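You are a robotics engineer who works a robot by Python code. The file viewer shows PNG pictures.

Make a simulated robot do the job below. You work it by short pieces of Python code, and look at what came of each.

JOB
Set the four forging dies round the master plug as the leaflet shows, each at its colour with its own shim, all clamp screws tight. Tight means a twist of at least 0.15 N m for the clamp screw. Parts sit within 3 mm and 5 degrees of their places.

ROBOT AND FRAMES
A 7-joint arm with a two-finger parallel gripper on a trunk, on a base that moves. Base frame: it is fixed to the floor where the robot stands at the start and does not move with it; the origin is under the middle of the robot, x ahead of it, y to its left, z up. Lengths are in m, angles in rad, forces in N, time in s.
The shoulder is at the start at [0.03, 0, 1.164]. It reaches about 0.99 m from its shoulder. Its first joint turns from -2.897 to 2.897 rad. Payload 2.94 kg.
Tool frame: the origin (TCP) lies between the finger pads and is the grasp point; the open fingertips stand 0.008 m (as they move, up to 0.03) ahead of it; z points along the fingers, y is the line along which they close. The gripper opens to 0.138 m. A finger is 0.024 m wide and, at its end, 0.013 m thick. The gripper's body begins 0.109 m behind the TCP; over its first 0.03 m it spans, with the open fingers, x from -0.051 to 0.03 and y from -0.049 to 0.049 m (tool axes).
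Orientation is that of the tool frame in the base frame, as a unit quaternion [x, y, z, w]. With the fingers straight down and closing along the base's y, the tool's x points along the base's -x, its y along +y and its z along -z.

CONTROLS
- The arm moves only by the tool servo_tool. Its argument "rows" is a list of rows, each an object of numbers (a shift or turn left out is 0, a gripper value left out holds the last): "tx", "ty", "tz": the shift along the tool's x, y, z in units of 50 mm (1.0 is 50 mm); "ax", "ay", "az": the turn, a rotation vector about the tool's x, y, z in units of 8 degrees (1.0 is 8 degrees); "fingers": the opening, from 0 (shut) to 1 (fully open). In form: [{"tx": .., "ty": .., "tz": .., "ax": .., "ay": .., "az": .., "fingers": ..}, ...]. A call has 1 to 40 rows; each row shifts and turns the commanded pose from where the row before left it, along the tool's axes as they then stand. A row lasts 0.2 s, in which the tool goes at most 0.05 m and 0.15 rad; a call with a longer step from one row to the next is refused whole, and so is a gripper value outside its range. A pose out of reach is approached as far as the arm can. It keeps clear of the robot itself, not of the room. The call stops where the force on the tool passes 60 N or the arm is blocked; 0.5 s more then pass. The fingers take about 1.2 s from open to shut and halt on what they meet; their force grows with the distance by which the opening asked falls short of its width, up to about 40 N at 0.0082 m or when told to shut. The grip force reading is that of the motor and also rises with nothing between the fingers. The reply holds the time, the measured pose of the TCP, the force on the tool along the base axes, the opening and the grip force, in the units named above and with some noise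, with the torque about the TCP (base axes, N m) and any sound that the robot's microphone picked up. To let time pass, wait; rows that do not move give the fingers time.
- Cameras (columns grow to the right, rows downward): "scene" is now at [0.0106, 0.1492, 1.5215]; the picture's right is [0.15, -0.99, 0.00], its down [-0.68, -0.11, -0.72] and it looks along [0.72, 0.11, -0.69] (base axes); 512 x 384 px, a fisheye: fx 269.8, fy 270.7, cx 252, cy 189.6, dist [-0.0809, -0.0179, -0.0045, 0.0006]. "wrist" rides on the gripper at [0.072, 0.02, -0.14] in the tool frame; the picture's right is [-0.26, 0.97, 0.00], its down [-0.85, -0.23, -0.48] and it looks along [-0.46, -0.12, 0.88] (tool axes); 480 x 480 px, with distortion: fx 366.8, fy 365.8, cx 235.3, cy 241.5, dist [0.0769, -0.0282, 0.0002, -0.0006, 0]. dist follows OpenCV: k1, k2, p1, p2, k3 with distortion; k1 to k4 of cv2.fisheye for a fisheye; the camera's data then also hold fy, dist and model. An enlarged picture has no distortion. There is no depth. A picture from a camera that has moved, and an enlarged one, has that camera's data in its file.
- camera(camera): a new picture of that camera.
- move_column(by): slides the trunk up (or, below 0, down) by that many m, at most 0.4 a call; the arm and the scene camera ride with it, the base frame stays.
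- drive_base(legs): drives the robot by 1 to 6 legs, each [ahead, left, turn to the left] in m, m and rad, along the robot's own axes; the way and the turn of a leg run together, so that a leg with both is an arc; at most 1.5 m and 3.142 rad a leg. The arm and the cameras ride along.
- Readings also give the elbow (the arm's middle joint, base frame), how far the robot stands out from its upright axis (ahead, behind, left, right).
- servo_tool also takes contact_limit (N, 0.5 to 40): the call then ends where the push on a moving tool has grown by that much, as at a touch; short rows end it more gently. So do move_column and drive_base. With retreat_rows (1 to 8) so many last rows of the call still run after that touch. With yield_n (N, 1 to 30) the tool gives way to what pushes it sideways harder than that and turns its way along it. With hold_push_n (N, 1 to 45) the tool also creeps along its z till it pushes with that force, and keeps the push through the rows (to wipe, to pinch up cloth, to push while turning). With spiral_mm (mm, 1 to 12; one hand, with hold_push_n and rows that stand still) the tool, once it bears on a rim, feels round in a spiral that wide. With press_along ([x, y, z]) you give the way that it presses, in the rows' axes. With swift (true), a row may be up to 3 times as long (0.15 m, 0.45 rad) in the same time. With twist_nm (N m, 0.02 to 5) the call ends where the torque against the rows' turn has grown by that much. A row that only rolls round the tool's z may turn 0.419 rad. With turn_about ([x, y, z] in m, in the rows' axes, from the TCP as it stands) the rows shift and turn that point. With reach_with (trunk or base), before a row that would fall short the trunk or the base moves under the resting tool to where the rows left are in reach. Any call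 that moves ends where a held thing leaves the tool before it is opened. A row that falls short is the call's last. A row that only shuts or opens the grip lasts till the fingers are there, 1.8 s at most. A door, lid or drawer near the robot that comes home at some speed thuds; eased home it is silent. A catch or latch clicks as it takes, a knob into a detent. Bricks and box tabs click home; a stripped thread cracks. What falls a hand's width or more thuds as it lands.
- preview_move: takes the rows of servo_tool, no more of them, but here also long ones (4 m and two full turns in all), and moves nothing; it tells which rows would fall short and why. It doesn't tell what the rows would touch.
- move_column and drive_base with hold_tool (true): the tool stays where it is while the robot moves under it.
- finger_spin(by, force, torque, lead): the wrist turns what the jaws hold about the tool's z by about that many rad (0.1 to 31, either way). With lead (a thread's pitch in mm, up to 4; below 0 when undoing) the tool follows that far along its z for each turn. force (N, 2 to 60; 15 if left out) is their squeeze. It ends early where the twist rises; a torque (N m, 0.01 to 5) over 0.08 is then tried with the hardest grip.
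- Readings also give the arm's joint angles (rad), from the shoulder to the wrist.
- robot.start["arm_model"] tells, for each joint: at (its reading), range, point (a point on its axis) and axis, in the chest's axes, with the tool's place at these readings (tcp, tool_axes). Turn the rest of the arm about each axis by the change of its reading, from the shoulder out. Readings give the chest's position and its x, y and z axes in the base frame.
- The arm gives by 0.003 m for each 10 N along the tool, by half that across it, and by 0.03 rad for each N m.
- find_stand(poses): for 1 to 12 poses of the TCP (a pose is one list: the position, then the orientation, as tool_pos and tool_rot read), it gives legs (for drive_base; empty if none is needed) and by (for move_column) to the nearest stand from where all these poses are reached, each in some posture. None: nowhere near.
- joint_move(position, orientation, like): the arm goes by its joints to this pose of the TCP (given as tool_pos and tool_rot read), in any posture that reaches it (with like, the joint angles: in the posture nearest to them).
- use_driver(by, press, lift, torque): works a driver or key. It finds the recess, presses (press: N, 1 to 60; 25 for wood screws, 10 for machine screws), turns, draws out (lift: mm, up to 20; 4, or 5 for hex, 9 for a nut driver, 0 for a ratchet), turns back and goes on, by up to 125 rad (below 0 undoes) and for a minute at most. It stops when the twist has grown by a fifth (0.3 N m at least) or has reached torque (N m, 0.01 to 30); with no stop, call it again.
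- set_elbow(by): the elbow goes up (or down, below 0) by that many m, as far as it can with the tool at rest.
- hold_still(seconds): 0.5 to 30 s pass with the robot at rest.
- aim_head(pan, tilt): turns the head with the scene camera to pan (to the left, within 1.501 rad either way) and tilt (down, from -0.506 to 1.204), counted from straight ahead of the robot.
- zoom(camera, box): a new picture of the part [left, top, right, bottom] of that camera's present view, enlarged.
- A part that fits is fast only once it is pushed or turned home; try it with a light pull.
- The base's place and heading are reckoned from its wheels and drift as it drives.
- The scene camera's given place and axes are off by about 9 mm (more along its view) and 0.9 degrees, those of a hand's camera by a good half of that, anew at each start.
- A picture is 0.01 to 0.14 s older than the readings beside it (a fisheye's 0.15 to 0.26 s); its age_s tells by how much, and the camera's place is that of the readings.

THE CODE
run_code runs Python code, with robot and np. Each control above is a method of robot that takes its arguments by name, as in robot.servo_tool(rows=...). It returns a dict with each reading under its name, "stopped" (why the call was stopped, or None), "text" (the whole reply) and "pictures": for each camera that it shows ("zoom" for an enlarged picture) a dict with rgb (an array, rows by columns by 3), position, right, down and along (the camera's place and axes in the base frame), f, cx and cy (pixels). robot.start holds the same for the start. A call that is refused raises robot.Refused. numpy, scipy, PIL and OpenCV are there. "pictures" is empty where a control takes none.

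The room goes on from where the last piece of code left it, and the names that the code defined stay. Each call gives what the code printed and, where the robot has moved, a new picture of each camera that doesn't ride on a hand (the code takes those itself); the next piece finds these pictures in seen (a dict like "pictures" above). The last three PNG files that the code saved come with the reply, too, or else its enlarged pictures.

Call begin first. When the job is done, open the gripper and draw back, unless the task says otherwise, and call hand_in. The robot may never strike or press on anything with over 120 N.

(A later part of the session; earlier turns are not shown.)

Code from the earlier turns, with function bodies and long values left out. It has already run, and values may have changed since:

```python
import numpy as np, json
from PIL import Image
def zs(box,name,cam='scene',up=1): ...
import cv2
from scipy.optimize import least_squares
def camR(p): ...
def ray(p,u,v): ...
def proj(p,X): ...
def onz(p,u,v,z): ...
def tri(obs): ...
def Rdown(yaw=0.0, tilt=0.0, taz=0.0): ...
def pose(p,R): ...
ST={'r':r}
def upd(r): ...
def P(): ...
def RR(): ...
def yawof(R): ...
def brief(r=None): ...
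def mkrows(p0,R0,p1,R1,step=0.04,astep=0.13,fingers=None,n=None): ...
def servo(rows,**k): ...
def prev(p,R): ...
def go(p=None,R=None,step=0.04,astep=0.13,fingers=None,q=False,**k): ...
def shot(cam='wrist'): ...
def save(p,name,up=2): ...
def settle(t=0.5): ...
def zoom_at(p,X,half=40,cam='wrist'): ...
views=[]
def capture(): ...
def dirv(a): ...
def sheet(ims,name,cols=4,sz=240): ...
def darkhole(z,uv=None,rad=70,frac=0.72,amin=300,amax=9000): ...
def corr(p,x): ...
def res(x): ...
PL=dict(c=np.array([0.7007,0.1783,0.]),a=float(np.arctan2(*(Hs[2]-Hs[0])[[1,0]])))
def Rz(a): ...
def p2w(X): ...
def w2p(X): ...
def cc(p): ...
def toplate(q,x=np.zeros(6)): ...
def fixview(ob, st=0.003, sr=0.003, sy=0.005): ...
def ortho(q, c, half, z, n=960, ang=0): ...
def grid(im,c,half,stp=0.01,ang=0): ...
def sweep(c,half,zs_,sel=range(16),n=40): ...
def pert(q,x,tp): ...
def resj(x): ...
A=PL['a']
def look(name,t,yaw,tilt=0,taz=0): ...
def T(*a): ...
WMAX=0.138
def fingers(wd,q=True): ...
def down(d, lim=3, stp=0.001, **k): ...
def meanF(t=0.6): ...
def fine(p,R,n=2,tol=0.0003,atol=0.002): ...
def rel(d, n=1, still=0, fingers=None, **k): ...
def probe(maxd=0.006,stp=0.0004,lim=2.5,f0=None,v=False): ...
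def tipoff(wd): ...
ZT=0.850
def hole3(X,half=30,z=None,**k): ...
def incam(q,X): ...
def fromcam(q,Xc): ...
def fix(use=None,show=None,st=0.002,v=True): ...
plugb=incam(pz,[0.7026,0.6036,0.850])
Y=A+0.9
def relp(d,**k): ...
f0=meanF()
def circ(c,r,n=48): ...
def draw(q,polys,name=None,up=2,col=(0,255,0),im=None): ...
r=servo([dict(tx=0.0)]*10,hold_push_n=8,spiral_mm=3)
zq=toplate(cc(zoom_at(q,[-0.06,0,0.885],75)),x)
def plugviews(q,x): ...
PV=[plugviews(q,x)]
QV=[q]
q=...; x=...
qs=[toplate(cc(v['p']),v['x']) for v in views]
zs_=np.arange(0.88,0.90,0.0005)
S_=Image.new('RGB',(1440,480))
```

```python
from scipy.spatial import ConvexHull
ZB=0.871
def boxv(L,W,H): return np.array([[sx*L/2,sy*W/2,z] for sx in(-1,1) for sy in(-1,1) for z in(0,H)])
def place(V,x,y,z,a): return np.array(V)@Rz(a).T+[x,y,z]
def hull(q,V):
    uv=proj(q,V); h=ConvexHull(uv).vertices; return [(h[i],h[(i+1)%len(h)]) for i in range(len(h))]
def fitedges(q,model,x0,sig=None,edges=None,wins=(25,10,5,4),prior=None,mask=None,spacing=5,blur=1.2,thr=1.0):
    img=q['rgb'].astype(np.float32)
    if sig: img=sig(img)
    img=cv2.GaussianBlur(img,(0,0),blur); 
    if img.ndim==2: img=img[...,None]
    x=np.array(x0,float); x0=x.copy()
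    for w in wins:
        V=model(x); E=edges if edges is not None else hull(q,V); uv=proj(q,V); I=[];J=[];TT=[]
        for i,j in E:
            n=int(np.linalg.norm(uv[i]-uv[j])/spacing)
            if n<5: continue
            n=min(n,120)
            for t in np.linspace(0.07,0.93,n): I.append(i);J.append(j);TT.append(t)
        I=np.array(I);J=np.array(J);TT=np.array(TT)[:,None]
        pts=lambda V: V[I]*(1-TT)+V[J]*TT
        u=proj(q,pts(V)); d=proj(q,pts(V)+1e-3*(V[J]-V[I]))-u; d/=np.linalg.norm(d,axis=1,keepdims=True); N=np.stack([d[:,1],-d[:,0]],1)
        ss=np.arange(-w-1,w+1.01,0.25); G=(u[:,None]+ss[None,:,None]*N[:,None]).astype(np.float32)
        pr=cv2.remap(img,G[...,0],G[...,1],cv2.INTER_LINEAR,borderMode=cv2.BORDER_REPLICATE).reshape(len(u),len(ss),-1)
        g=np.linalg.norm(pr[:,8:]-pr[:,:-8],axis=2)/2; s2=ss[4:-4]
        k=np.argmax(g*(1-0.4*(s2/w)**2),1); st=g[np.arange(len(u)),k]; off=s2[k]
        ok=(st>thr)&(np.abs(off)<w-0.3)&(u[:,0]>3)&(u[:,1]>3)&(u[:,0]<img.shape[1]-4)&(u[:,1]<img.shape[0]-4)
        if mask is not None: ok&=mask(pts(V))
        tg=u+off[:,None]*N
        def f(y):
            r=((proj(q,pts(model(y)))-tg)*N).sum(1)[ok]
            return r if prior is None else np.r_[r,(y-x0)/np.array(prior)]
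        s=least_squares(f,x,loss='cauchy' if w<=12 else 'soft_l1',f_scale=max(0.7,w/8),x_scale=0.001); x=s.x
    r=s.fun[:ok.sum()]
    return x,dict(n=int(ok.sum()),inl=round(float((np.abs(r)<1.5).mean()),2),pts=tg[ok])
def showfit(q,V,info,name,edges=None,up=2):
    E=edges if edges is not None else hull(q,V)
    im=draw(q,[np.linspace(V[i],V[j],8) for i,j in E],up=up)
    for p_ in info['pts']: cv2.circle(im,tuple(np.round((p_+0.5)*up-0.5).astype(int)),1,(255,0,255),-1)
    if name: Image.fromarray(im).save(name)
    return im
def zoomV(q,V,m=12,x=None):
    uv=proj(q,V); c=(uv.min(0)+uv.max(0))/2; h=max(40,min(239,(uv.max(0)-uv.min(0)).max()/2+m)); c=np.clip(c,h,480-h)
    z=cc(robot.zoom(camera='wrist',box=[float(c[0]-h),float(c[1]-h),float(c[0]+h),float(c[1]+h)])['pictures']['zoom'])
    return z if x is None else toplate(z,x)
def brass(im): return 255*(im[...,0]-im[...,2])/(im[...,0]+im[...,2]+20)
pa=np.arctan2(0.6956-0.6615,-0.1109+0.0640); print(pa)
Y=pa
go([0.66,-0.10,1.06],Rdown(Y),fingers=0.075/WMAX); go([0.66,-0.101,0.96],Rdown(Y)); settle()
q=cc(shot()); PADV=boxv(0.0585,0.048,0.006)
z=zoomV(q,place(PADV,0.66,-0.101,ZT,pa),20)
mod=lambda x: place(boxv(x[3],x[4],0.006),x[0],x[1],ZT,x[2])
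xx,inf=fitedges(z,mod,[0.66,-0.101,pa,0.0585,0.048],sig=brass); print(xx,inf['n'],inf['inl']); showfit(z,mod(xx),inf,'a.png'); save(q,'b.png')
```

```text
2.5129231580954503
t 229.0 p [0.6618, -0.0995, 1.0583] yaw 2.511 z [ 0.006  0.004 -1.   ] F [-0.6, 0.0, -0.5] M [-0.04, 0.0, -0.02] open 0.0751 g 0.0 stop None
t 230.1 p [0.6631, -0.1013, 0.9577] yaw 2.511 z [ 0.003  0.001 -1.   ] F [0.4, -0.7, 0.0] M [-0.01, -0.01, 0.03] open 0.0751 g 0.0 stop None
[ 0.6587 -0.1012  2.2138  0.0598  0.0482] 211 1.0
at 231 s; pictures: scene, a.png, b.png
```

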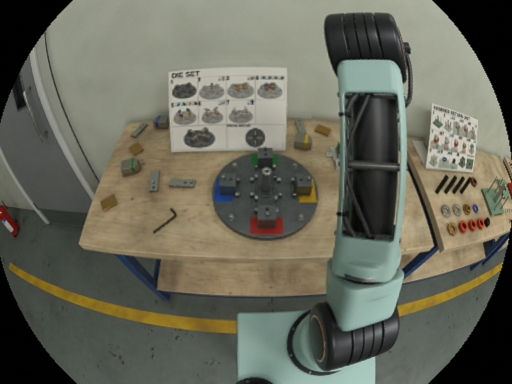

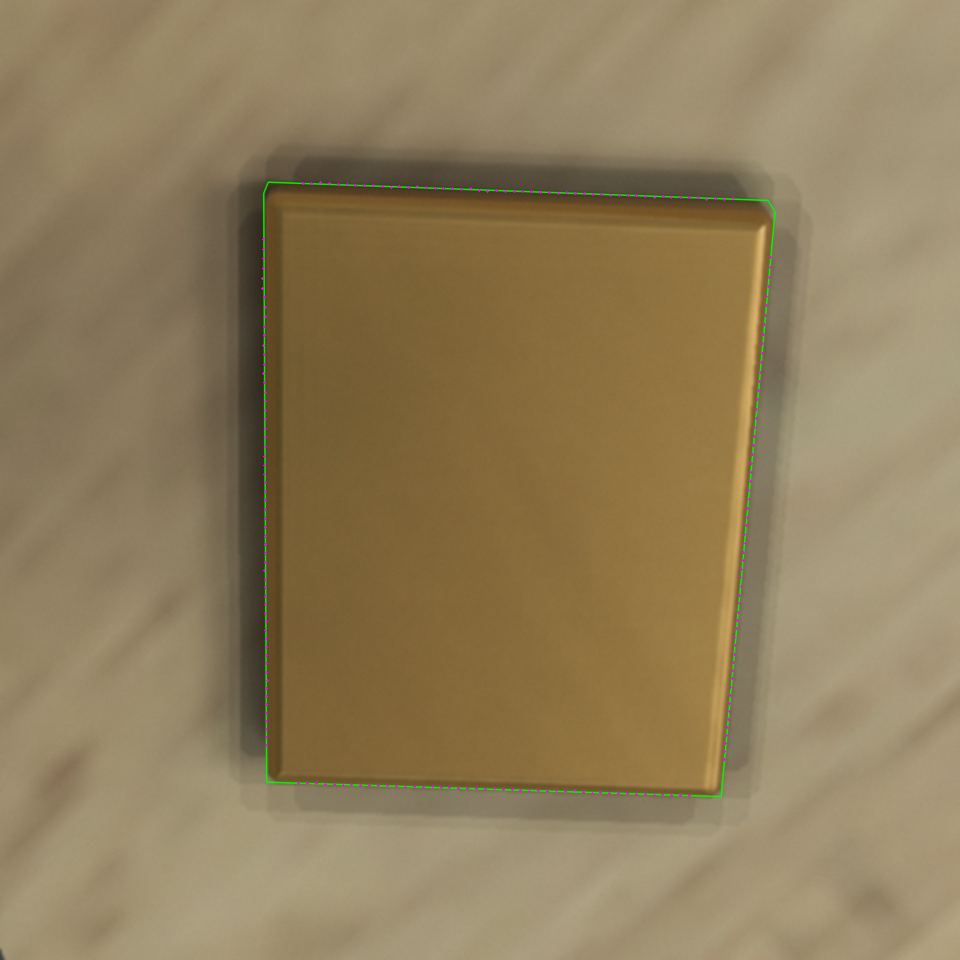

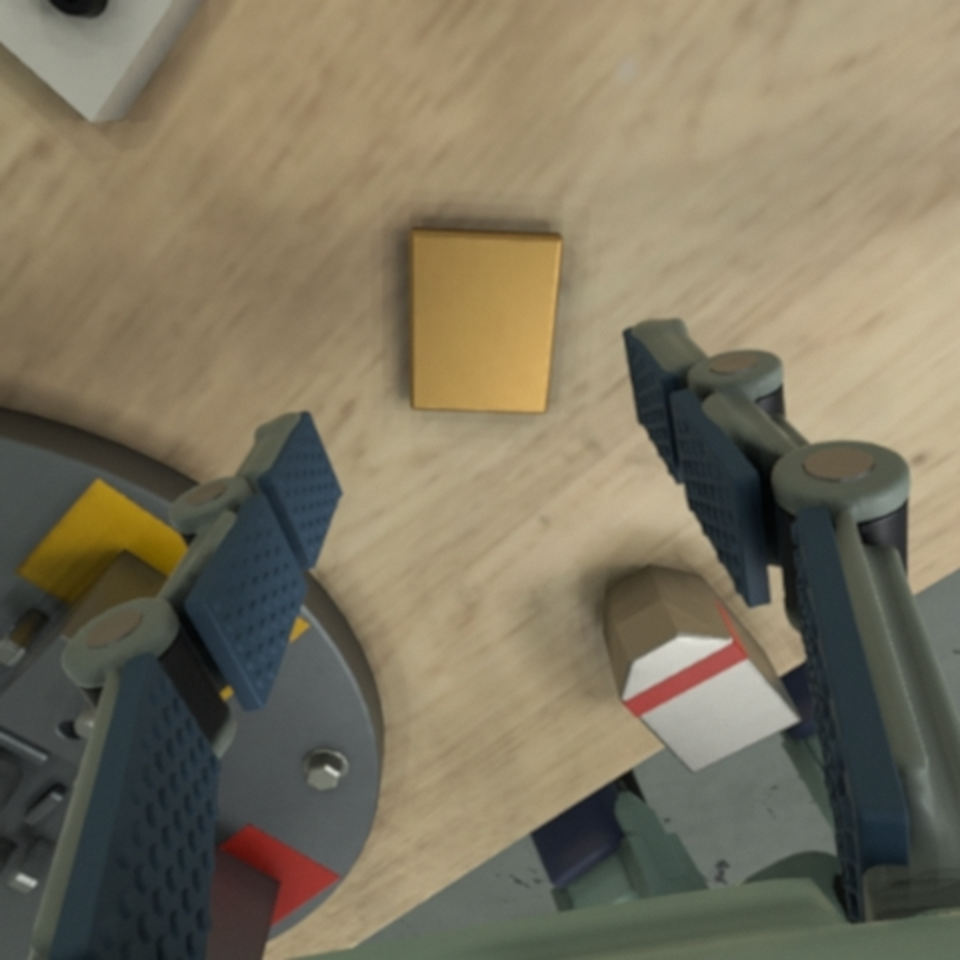

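```python
PADV=boxv(0.0598,0.0482,0.006)
def measpad(g,z0=ZT,name=None,free=False):
    q=cc(shot()); z=zoomV(q,place(PADV,g[0],g[1],z0,g[2]),20)
    if free:
        mod=lambda x: place(PADV,x[0],x[1],x[3],x[2]); xx,inf=fitedges(z,mod,[*g[:3],z0],sig=brass)
    else:
        mod=lambda x: place(PADV,x[0],x[1],z0,x[2]); xx,inf=fitedges(z,mod,g[:3],sig=brass)
    print('pad',xx,inf['n'],inf['inl'])
    if name: showfit(z,mod(xx),inf,name)
    return xx,z
def touchgrip(xy,R,wopen,wpart,zs,gap=0.001,lim=4):
    # go down with the fingers apart till the tips meet the surface at zs, back off by gap, and shut
    zc=zs+tipoff(wopen)
    go([xy[0],xy[1],zc+0.004],R,step=0.006,contact_limit=6,q=True)
    if ST['r']['stopped']: brief(); return False
    settle(); f0=meanF(); r=rel([0,0,-0.008],n=10,contact_limit=lim); brief()
    if not r['stopped']: print('no touch'); return False
    print('touch at',P()[2]-zc)
    if P()[2]-zc>0.003: return False
    rel([0,0,max(0,tipoff(wpart)-tipoff(wopen))+gap]); return True
Y=xx[2]; g=xx[:3].copy(); t=g[:2]-0.002*dirv(Y)[:2]
go([t[0],t[1],0.905],Rdown(Y),fingers=0.062/WMAX); settle(); g,z=measpad(g); t=g[:2]-0.002*dirv(g[2])[:2]; Y=g[2]
ok=touchgrip(t,Rdown(Y),0.062,0.048,ZT,gap=0.0006)
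if ok:
    g,z=measpad(g); fingers(0.05); fingers(0.0); settle(); brief(); g,z=measpad(g,name='a.png'); save(shot(),'b.png')
```

```text
t 231.6 p [0.6566, -0.1038, 0.9065] yaw 2.213 z [-0.005 -0.002 -1.   ] F [0.5, -0.2, 0.2] M [0.0, 0.01, 0.0] open 0.0625 g 0.1 stop None
pad [ 0.6588 -0.0996  2.2136] 220 0.9
t 236.8 p [0.6586, -0.102, 0.8796] yaw 2.217 z [-0.001 -0.002 -1.   ] F [-0.1, 0.0, 1.0] M [0.05, -0.03, 0.01] open 0.0625 g 0.5 stop stopped in row 8: the force on the tool changed by as much as was asked; the commanded pose now lies on the row's line, as far along as the tool got
touch at 0.0011266666666667202
pad [ 0.6576 -0.1011  2.2146] 229 0.79
t 239.3 p [0.6588, -0.1018, 0.8805] yaw 2.217 z [-0.001 -0.002 -1.   ] F [0.8, 0.1, 0.3] M [-0.02, -0.01, 0.01] open 0.0479 g 39.3 stop None
pad [ 0.6577 -0.1009  2.2163] 229 0.77
at 239 s; pictures: scene, a.png, b.png
```

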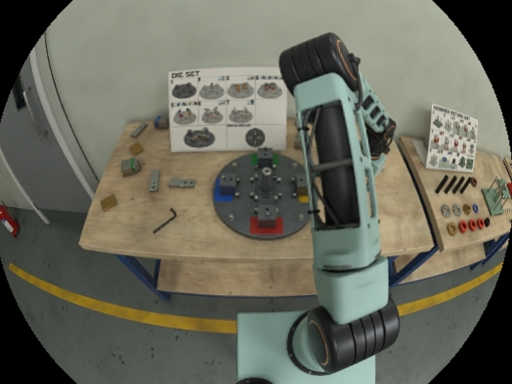

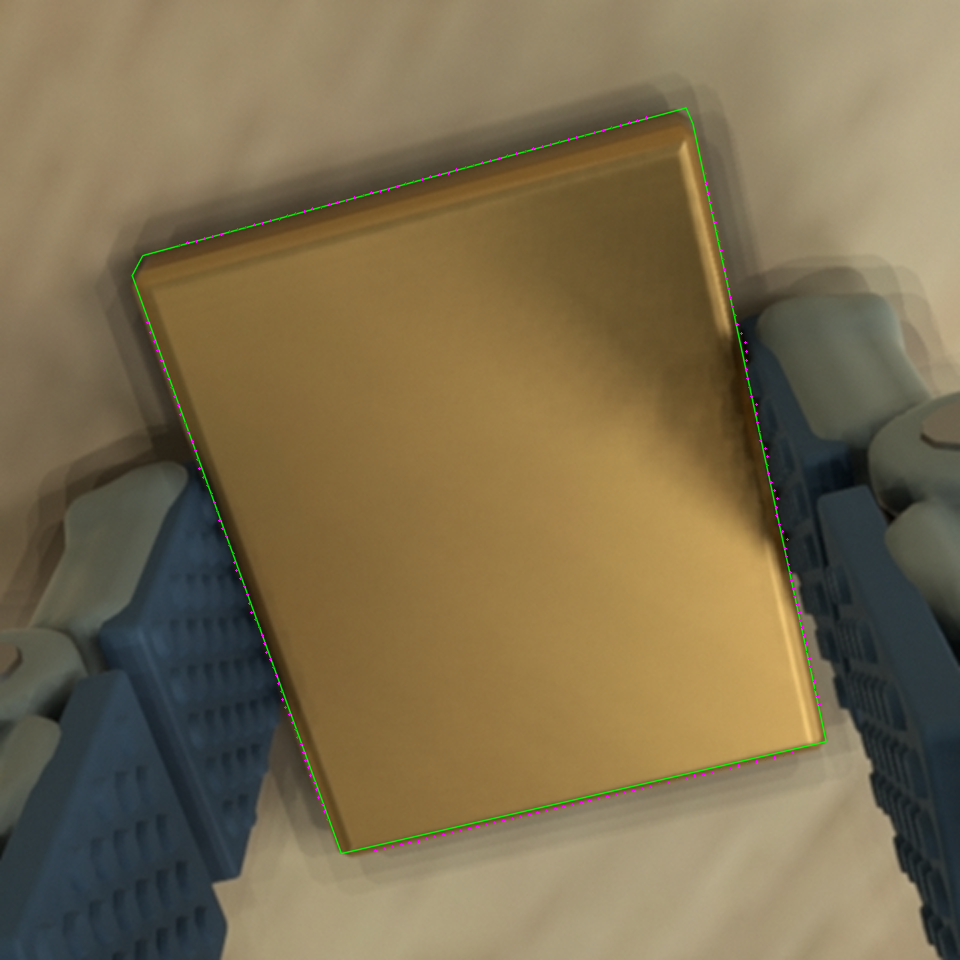

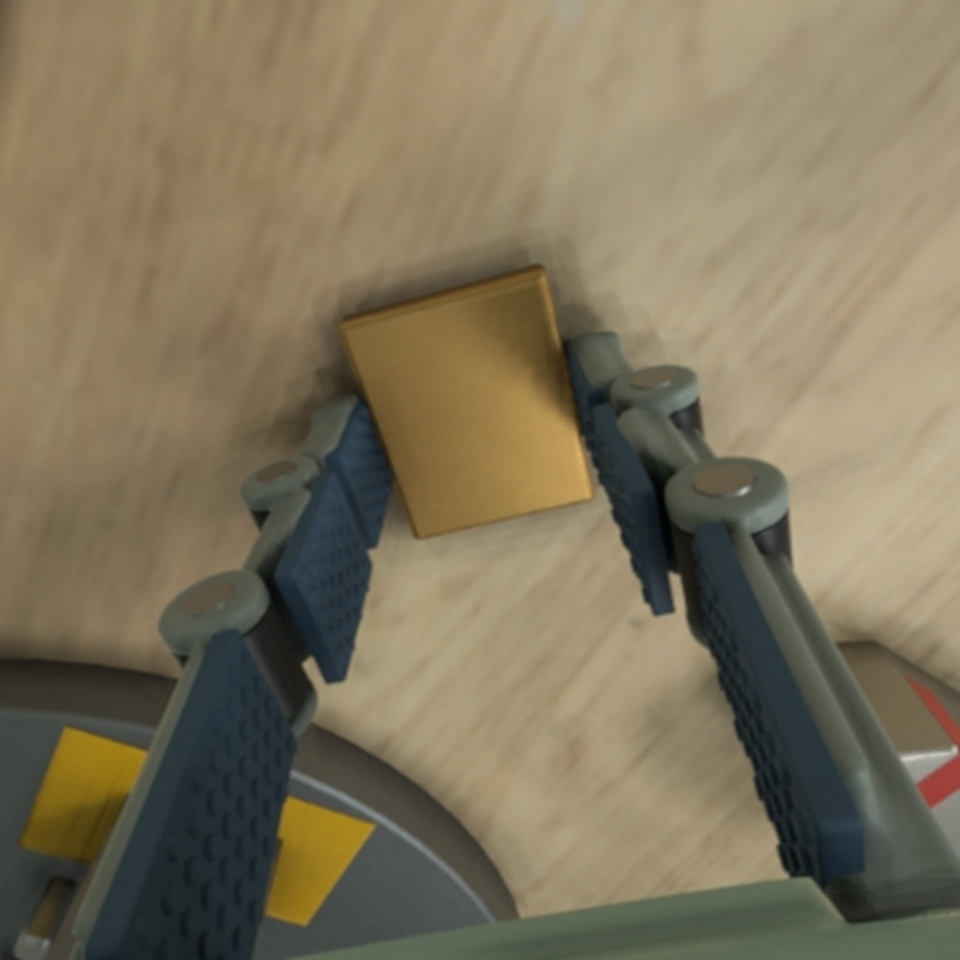

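```python
PHI=dict(red=np.pi,blue=np.pi/2,green=0.,yellow=-np.pi/2); HI=dict(red=0,blue=1,green=2,yellow=3)
def k2p(k,X): return np.array(X,float)@Rz(PHI[k]).T
def p2k(k,X): return np.array(X,float)@Rz(PHI[k])
def k2w(k,X): return p2w(k2p(k,X))
def wrap(a,per=2*np.pi): return (a+per/2)%per-per/2
def tok(k,q):
    q=dict(q); R=Rz(-PHI[k])@camR(q); q['position']=p2k(k,q['position']); q['right'],q['down'],q['along']=R.T; return q
def relk(k,d,**kw): return rel(Rz(PL['a']+PHI[k])@np.array(d,float),**kw)
def sethold(z,pos,a):
    global held
    held=dict(c=incam(z,pos),R=camR(z).T@Rz(a))
def heldpose(q):
    R=camR(q)@held['R']; return fromcam(q,held['c']),R
def where(k,v=True,use=None):
    settle(); q,x,u=fix(v=False,use=use); q=tok(k,q); c,R=heldpose(q); a=np.arctan2(R[1,0],R[0,0])
    if v: print('holes',u,(x[:3]*1000).round(1),'held r,t,z',(c*1000).round(1),'ang %.4f'%wrap(a,np.pi),'lean',(R[:2,2]*1000).round(0))
    return c,wrap(a,np.pi),q,x,u
def turnz(a):
    n=int(np.ceil(abs(a)/0.13)); 
    v=RR().T@np.array([0,0,a])/n/np.radians(8)
    return servo([dict(ax=float(v[0]),ay=float(v[1]),az=float(v[2]))]*n)
def align(k,r,t=0,z=None,tol=0.0004,rtol=None,n=5,atol=0.005,use=None):
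    rtol=rtol or tol
    for i in range(n+1):
        c,a,q,x,u=where(k,use=use)
        if not u: print('NO FIX'); return c,a,q,x,False
        d=np.array([r-c[0],t-c[1],0 if z is None else z-c[2]])
        good=abs(d[0])<rtol and abs(d[1])<tol and abs(a)<atol and abs(d[2])<0.002
        if good or i==n: return c,a,q,x,good
        if abs(a)>atol*0.7: turnz(-a)
        if np.linalg.norm(d)<0.002: d*=0.8
        if abs(d[2])<0.0015: d[2]=0
        relk(k,d,n=max(1,int(np.ceil(np.linalg.norm(d)/0.004))),contact_limit=5) if np.linalg.norm(d)>0.003 else relk(k,d)
def goyaw(p,yaw,**k):
    # move with the yaw going the given way (unwrapped from the last one)
    y0=ST.get('yaw',yawof(RR())); y0=y0+wrap(yawof(RR())-y0); p0=P(); p=np.array(p,float)
    n=int(np.ceil(abs(yaw-y0)/2.5)) or 1
    for i in range(1,n+1): r=go(p0+(p-p0)*i/n,Rdown(y0+(yaw-y0)*i/n),q=(i<n or k.get('q',False)),**{a:b for a,b in k.items() if a!='q'})
    ST['yaw']=yaw; return r
g,z=measpad(g,free=True); sethold(z,[g[0],g[1],g[3]],g[2]); print('tool-pad',P()-[g[0],g[1],g[3]])
ST['yaw']=2.21
go(P()+[0,0,0.02],Rdown(Y),step=0.006); go(P()+[0,0,0.11],Rdown(Y))
k='yellow'; Y=A+PHI[k]+np.pi
goyaw(k2w(k,[0.059,0,1.01]),Y); goyaw(k2w(k,[0.058,0,0.96]),Y,step=0.02)
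c,a,q,x,u=where(k)
z=tok(k,zoomV(q,place(PADV,*c,a),20,x)); mod=lambda y: place(PADV,y[0],y[1],y[3],y[2]); yy,inf=fitedges(z,mod,[c[0],c[1],a,c[2]],sig=brass,wins=(10,5,4)); print(yy,inf['inl']); showfit(z,mod(yy),inf,'a.png'); save(q,'b.png')
```

```text
pad [ 0.6578 -0.1012  2.2168  0.8513] 230 1.0
tool-pad [ 0.001  -0.0006  0.0292]
t 240.5 p [0.6599, -0.1008, 0.9017] yaw 2.211 z [ 0.     0.004 -1.   ] F [0.6, -0.1, -1.7] M [-0.02, 0.02, 0.02] open 0.0479 g 39.4 stop None
t 241.6 p [0.6591, -0.1006, 1.0146] yaw 2.211 z [ 0.     0.004 -1.   ] F [1.0, -0.3, -1.2] M [0.0, 0.02, 0.0] open 0.0479 g 38.5 stop None
t 242.8 p [0.6703, -0.0319, 1.0122] yaw 1.979 z [ 0.001 -0.003 -1.   ] F [-0.2, -0.4, -2.7] M [0.05, -0.03, -0.01] open 0.0479 g 38.9 stop None
t 243.4 p [0.6705, -0.0289, 1.009] yaw 1.982 z [-0.006 -0.006 -1.   ] F [0.0, -0.4, -2.1] M [0.04, -0.01, -0.02] open 0.0479 g 39.1 stop None
holes [0, 2, 3] [1.6 1.1 1.2] held r,t,z [207.1  -8.6 978.8] ang 0.5153 lean [-1.  5.]
[ 0.207  -0.0086  0.5147  0.9785] 0.79
at 244 s; pictures: scene, a.png, b.png
```

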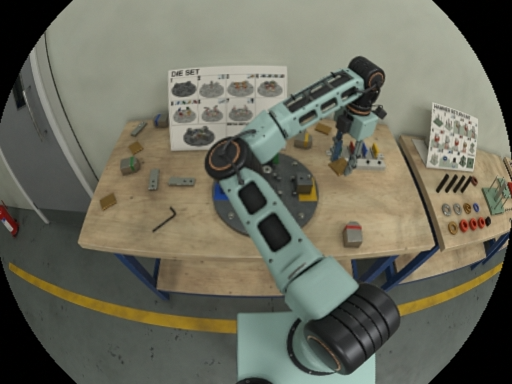

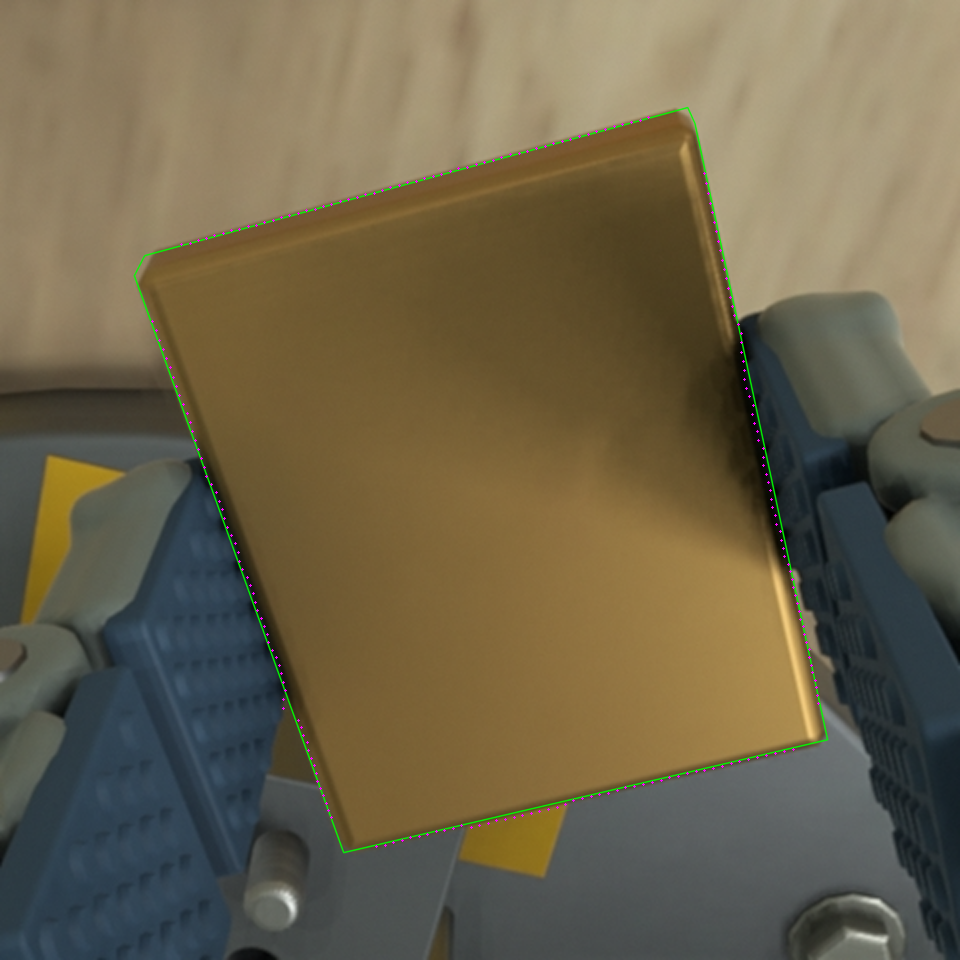

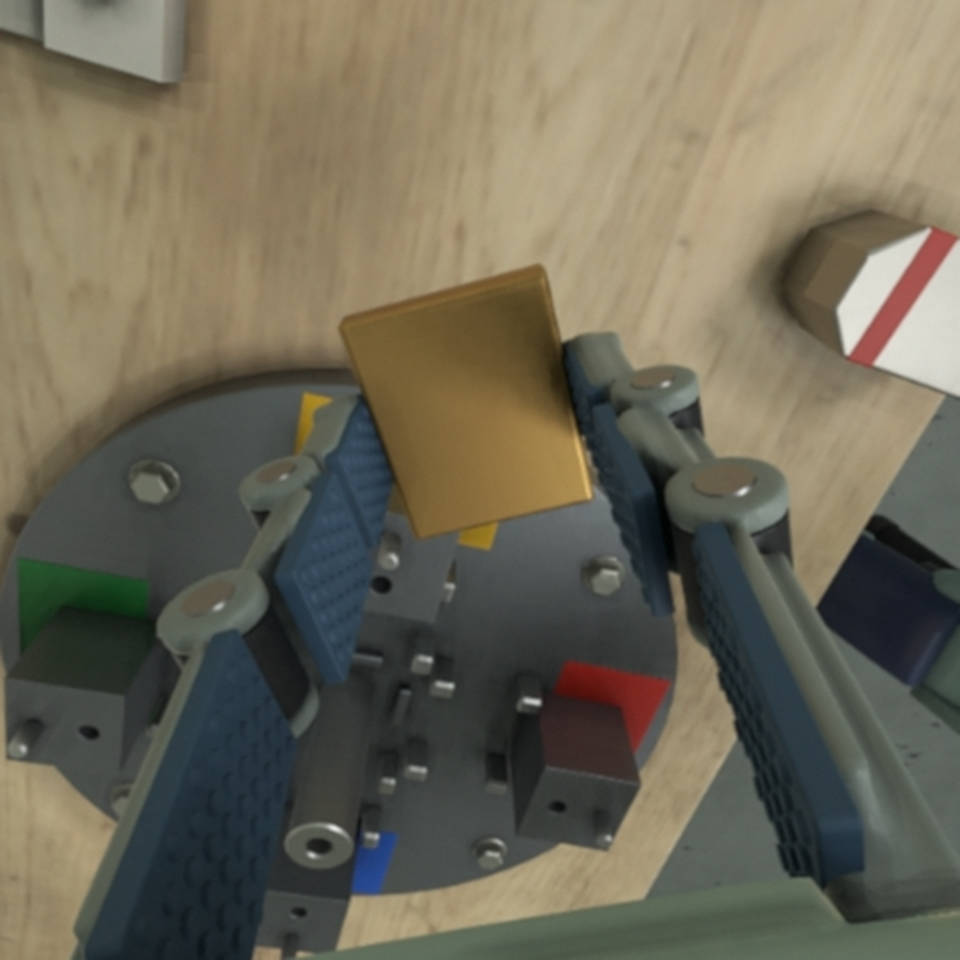

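```python
print(ST['r']['text'])
prev(k2w(k,[0.059,0,1.01]),Rdown(Y))
```

```text
time_s: 243.9
tool_pos: [0.6705, -0.0291, 1.0089]
tool_rot: [0.836, -0.549, -0.001, 0.005]
contact_force: [-0.2, -0.3, -1.6]
mean force: [0.02, 0.15, -1.82]
moment: [0.01, -0.03, 0.02]
opening: 0.0479
grip_force: 38.9
joint angles: [-0.574, 1.674, -1.997, 1.799, 1.569, 2.004, 3.007]
elbow: [0.5509, 0.2675, 1.1334]
trunk travel left (down, up): [-0.378, 0.076]
robot x, y, heading: [0.185, 0.1298, -0.088]
stands out: [0.551, 0.283, 0.283, 0.283]
chest position: [0.1888, 0.1304, 1.1581]
chest axes: [[0.996, -0.0893, -0.0002], [0.0893, 0.996, 0.0], [0.0002, 0.0, 1.0]]
head pan, tilt: [0.0, 0.901]
would fall short: row 1, 2, 3, 4 (row 1: joint 6, 7 at its end (1 is at the shoulder); short by 0.035 m and 0.122 rad; another posture of the arm reaches the last pose; with reach_with the robot looks for a place from which the rows are in reach)
at 244 s; pictures: scene
```

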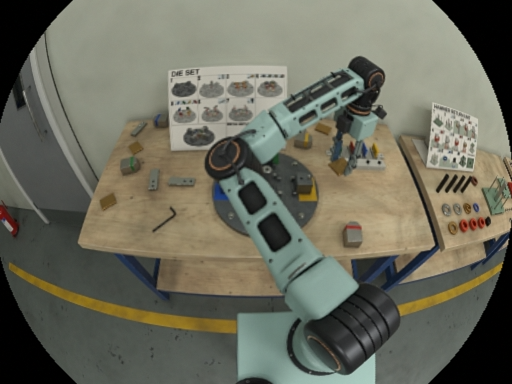

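```python
def J(): return ST['r']['joint angles']
def servo(rows,**k):
    r=upd(robot.servo_tool(rows=rows,**k))
    if 'out of reach' in r['text'] or 'short' in r['text']: print('!!',[l for l in r['text'].split('\n') if 'reach' in l or 'short' in l]); r['short']=True
    return r
go(P()+[0,0,0.06],Rdown(2.3)); print(J(),ST['r']['elbow'])
turnz(1.6); brief(); print(J(),ST['r']['elbow'])
r=upd(robot.set_elbow(by=0.3)); brief(); print(J(),ST['r']['elbow'])
```

```text
t 244.9 p [0.6686, -0.0299, 1.0702] yaw 2.295 z [ 0.002 -0.001 -1.   ] F [0.3, 0.2, -2.5] M [0.02, -0.04, 0.01] open 0.0479 g 39.3 stop None
[-0.609, 1.456, -1.925, 1.756, 1.386, 1.892, 2.702] [0.541, 0.2767, 1.2251]
t 247.9 p [0.6688, -0.0295, 1.0685] yaw -2.379 z [-0.003  0.001 -1.   ] F [0.2, 0.2, -2.2] M [-0.01, -0.03, 0.02] open 0.0479 g 39.0 stop None
[-0.684, 1.124, -1.644, 1.752, 1.119, 1.56, 1.21] [0.5053, 0.2803, 1.33]
t 250.3 p [0.6689, -0.0297, 1.0689] yaw -2.384 z [-0.001  0.002 -1.   ] F [0.5, 0.1, -1.9] M [0.03, 0.0, -0.01] open 0.0479 g 39.0 stop None
[-0.024, 0.389, -0.342, 1.754, 0.152, 1.025, 1.923] [0.3839, 0.1074, 1.4939]
at 250 s; pictures: scene
```

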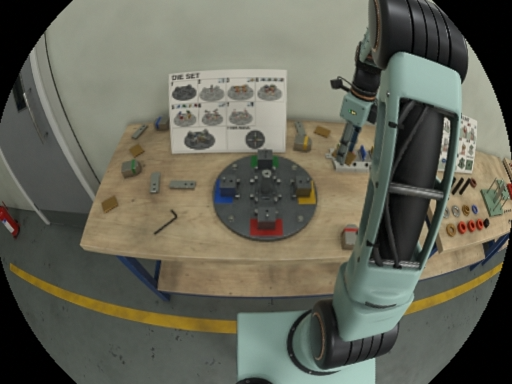

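```python
def shoulder():
    r=ST['r']; return np.array(r['chest position'])+0.03*np.array(r['chest axes'][0])
def azim(p): d=np.array(p)-shoulder(); hd=ST['r']['robot x, y, heading'][2]; return hd+wrap(np.arctan2(d[1],d[0])-hd)
def curyaw():
    g=azim(P())-J()[6]; return g+wrap(yawof(RR())-g)
def bestyaw(p,yaw,per=2*np.pi): a=azim(p); return a+wrap(yaw-a,per)
def mv(p,yaw,tilt=0,taz=0,q=False,**kw):
    p=np.array(p,float); yaw=bestyaw(p,yaw); assert abs(yaw-azim(p))<2.85,('yaw range',yaw-azim(p))
    y0=curyaw(); p0=P(); n=max(1,int(np.ceil(abs(yaw-y0)/2.4)))
    for i in range(1,n+1):
        r=go(p0+(p-p0)*i/n,Rdown(y0+(yaw-y0)*i/n,tilt,taz),q=True,**kw)
        if r['stopped'] or r.get('short'): brief(); print(J()); raise RuntimeError('stopped or short')
    if not q: brief(); print('   J',J(),'elbow',ST['r']['elbow'])
    if np.linalg.norm(P()-p)>0.012: raise RuntimeError('off target')
    return r
print(curyaw())
mv(k2w(k,[0.059,0,1.04]),Y); mv(k2w(k,[0.058,0,0.96]),Y,step=0.02)
c,a,q,x,u=where(k)
z=tok(k,zoomV(q,place(PADV,*c,a),20,x)); mod=lambda y: place(PADV,y[0],y[1],y[3],y[2]); yy,inf=fitedges(z,mod,[c[0],c[1],a,c[2]],sig=brass,wins=(10,5,4)); print(yy,inf['inl']); showfit(z,mod(yy),inf,'a.png'); save(q,'b.png')
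```

```text
-2.3835504259792732
t 257.1 p [0.6925, 0.1188, 1.0384] yaw 1.460 z [-0.003 -0.005 -1.   ] F [0.3, 0.1, -2.3] M [0.02, -0.01, -0.02] open 0.0479 g 39.1 stop None
   J [0.258, 0.421, 0.414, 1.791, -0.204, 0.976, -1.311] elbow [0.3859, 0.0805, 1.4805]
t 258.4 p [0.6949, 0.1213, 0.9599] yaw 1.468 z [ 0.004  0.004 -1.   ] F [-0.4, -0.2, -2.7] M [0.02, -0.01, 0.02] open 0.0479 g 38.5 stop None
   J [0.222, 0.548, 0.375, 1.854, -0.269, 0.785, -1.265] elbow [0.4277, 0.0731, 1.4564]
holes [0, 1, 3] [-0.3  0.5  0.2] held r,t,z [ 54.8   0.9 929.7] ang 0.0041 lean [ 8. -7.]
[0.0548 0.0009 0.003  0.9298] 0.84
at 259 s; pictures: scene, a.png, b.png
```

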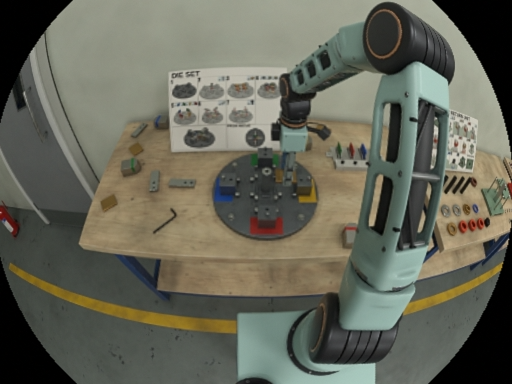

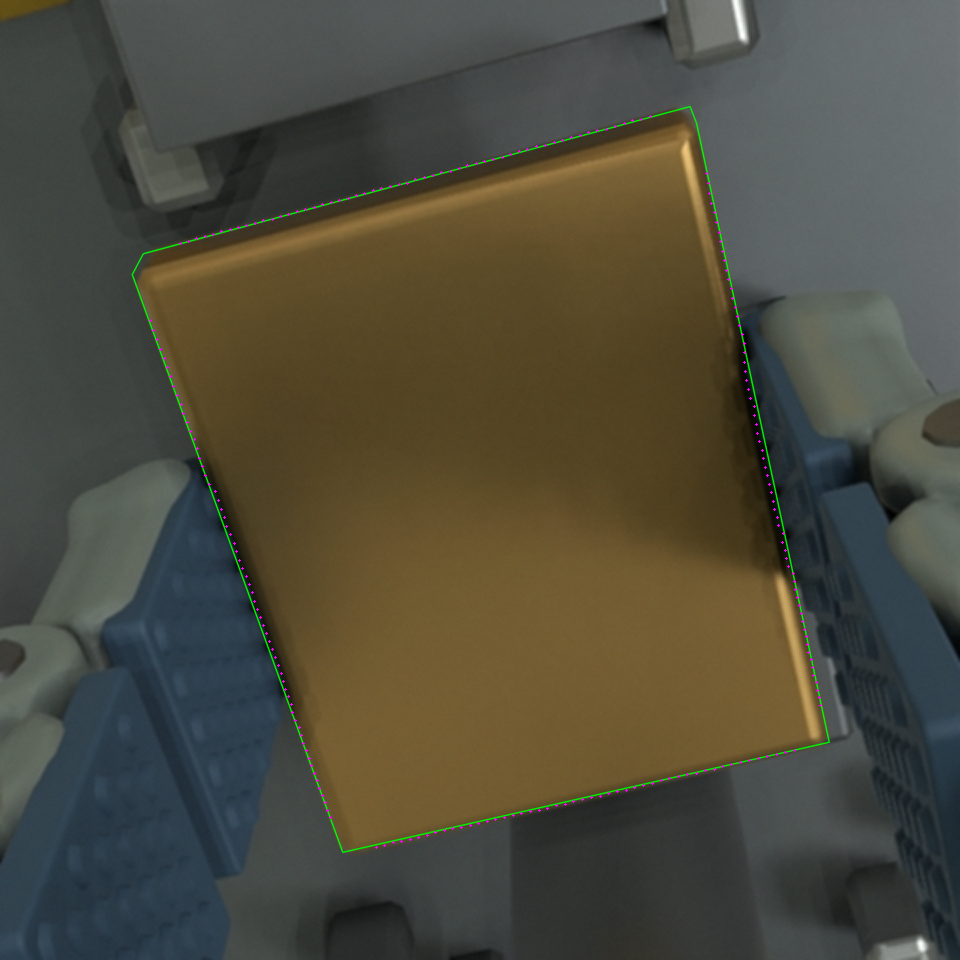

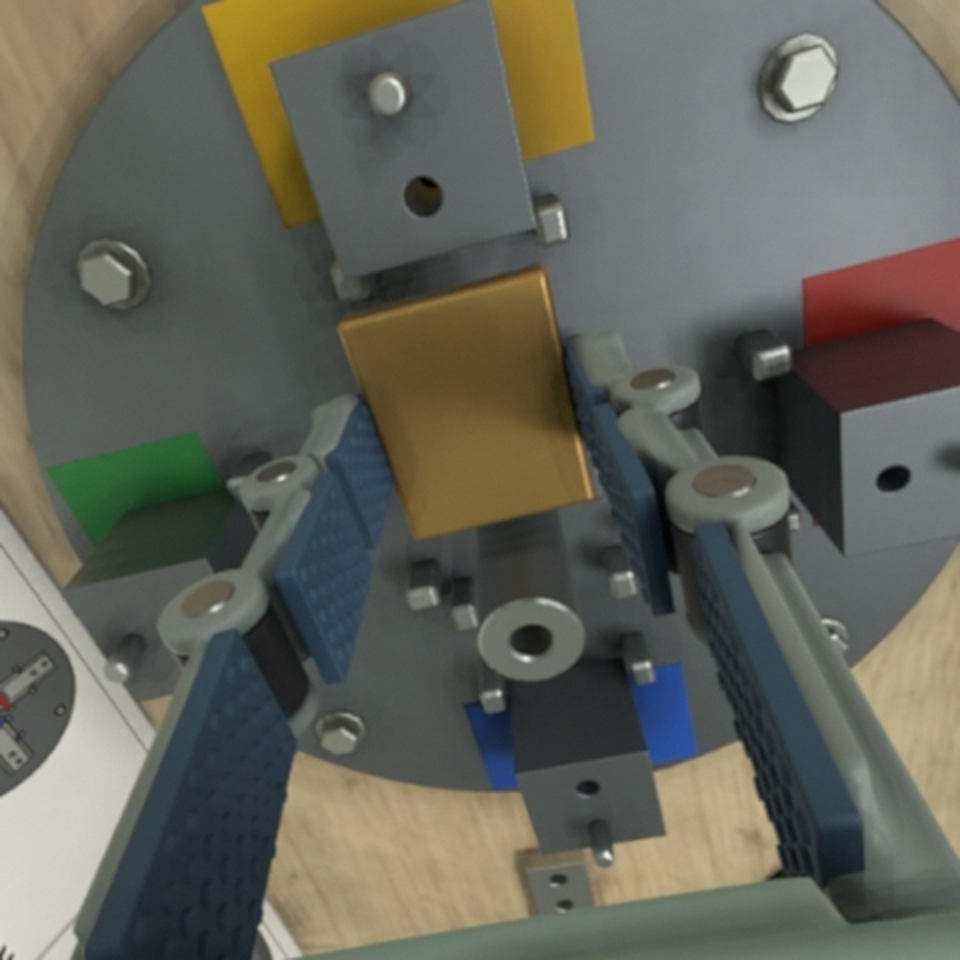

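```python
def lower(k,dz,lim=4,stp=0.0015):
    r=rel([0,0,-dz],n=max(1,min(40,int(np.ceil(dz/stp)))),contact_limit=lim)
    if r['stopped']: print('  touch; F',r['contact_force'],'M',r['moment'])
    return bool(r['stopped'])
relk(k,[0.0565-c[0],-c[1],0.895-c[2]],n=8,contact_limit=4)
c,a,q,x,good=align(k,0.0575,0,rtol=0.0012)
f0=meanF(); hit=lower(k,c[2]-0.8785); c,a,q,x,u=where(k); print(meanF()-f0); save(q,'b.png')
```

```text
holes [3] [-0.3 -0.1 -0. ] held r,t,z [ 58.1   0.7 894.4] ang 0.0047 lean [ 7. -6.]
holes [3] [0.3 1.4 0.3] held r,t,z [ 56.9   1.  893.9] ang -0.0032 lean [ 7. -5.]
holes [3] [-0.5  0.5  0. ] held r,t,z [ 58.   -0.4 895.1] ang -0.0054 lean [ 7. -7.]
holes [3] [-0.  -0.1 -0. ] held r,t,z [ 56.9  -0.4 895.2] ang 0.0042 lean [ 9. -6.]
  touch; F [-0.2, 0.8, 1.2] M [0.01, 0.0, 0.0]
holes [3] [ 0.4 -0.3  0. ] held r,t,z [ 56.9  -0.1 887.1] ang 0.0034 lean [ 8. -6.]
[-0.4  -0.29  2.11]
at 270 s; pictures: scene, b.png
```

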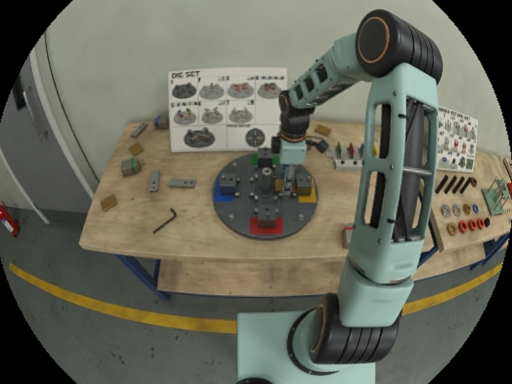

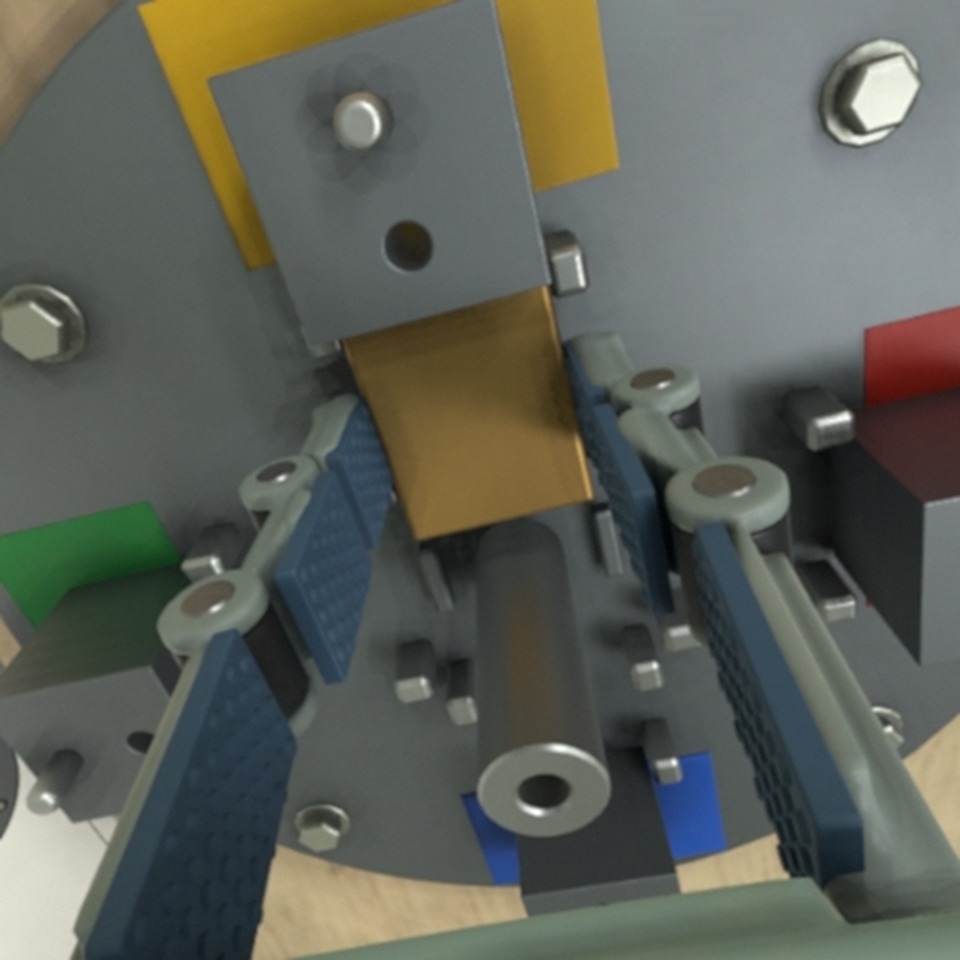

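```python
relk(k,[0.0,0,0.0015]); c,a,q,x,u=where(k)
relk(k,[0.0594-c[0],-c[1],0],n=3,contact_limit=3); c,a,q,x,u=where(k); print(meanF()-f0)
hit=lower(k,c[2]-0.868); c,a,q,x,u=where(k); print(meanF()-f0); save(q,'b.png')
```

```text
holes [3] [0.  0.1 0. ] held r,t,z [ 58.   -0.  888.7] ang 0.0035 lean [ 6. -7.]
holes [3] [-1.4  0.8 -0. ] held r,t,z [ 58.7   0.2 887.9] ang 0.0041 lean [ 7. -7.]
[ 0.22 -0.55  0.08]
holes [3] [0.7 0.8 0.3] held r,t,z [ 58.6   0.1 869.5] ang 0.0020 lean [ 5. -5.]
[ 0.43 -0.05  2.09]
at 277 s; pictures: scene, b.png
```

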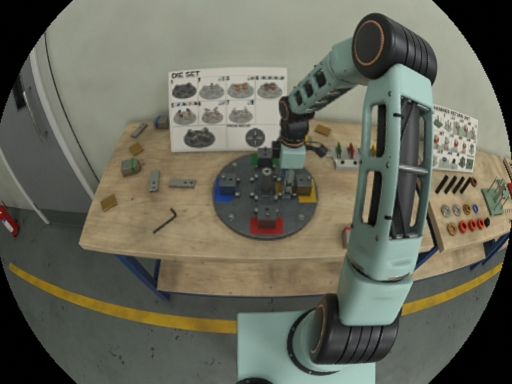

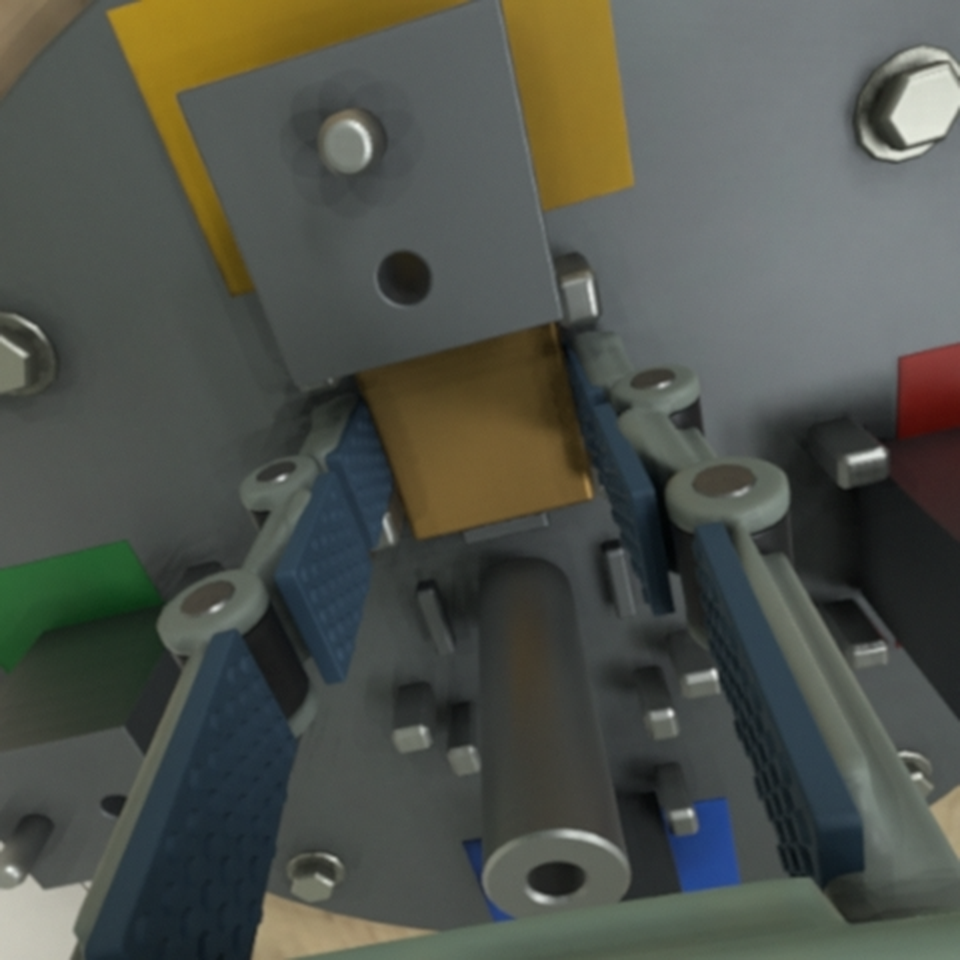

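```python
hit=lower(k,0.002,stp=0.0007); c,a,q,x,u=where(k); print(meanF()-f0)
fingers(0.058); settle(); go(P()+[0,0,0.03],RR(),step=0.008,contact_limit=6); go(P()+[0,0,0.09],Rdown(Y))
mv(k2w(k,[0.02,0,1.04]),Y,fingers=0.1/WMAX); settle()
def checkpad(k,name='a.png'):
    q,x,u=fix(); q=tok(k,q); z=tok(k,zoomV(q,place(PADV,0.0598,0,0.870,0),40,x))
    save(grid(ortho(z,(0.06,0),0.04,0.876,800),(0.06,0),0.04,0.005),name,1); return z
z=checkpad(k)
```

```text
touch; F [0.0, 0.4, -2.6] M [0.01, -0.04, -0.02]
holes [3] [-0.5 -0.7 -0.2] held r,t,z [ 58.5   0.  869.2] ang 0.0037 lean [ 3. -2.]
[-0.06  0.03 -0.01]
t 281.6 p [0.6929, 0.1171, 0.9313] yaw 1.469 z [ 0.  0. -1.] F [0.5, 0.0, -0.1] M [-0.04, 0.02, -0.02] open 0.0581 g 0.0 stop None
t 282.7 p [0.6921, 0.1171, 1.0208] yaw 1.460 z [ 0.004  0.001 -1.   ] F [0.2, -0.1, -0.8] M [-0.03, 0.04, 0.02] open 0.0581 g 0.1 stop None
t 283.8 p [0.6988, 0.1593, 1.0413] yaw 1.469 z [ 0.004  0.001 -1.   ] F [-0.5, 0.0, -0.3] M [-0.01, -0.01, 0.01] open 0.0995 g 0.0 stop None
   J [0.183, 0.435, 0.429, 1.766, -0.211, 0.984, -1.23] elbow [0.394, 0.0929, 1.4803]
fix [0, 1, 2, 3] [-0.   0.   1.   1.3 -0.9 -0. ] res 0.04
at 284 s; pictures: scene, a.png
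```

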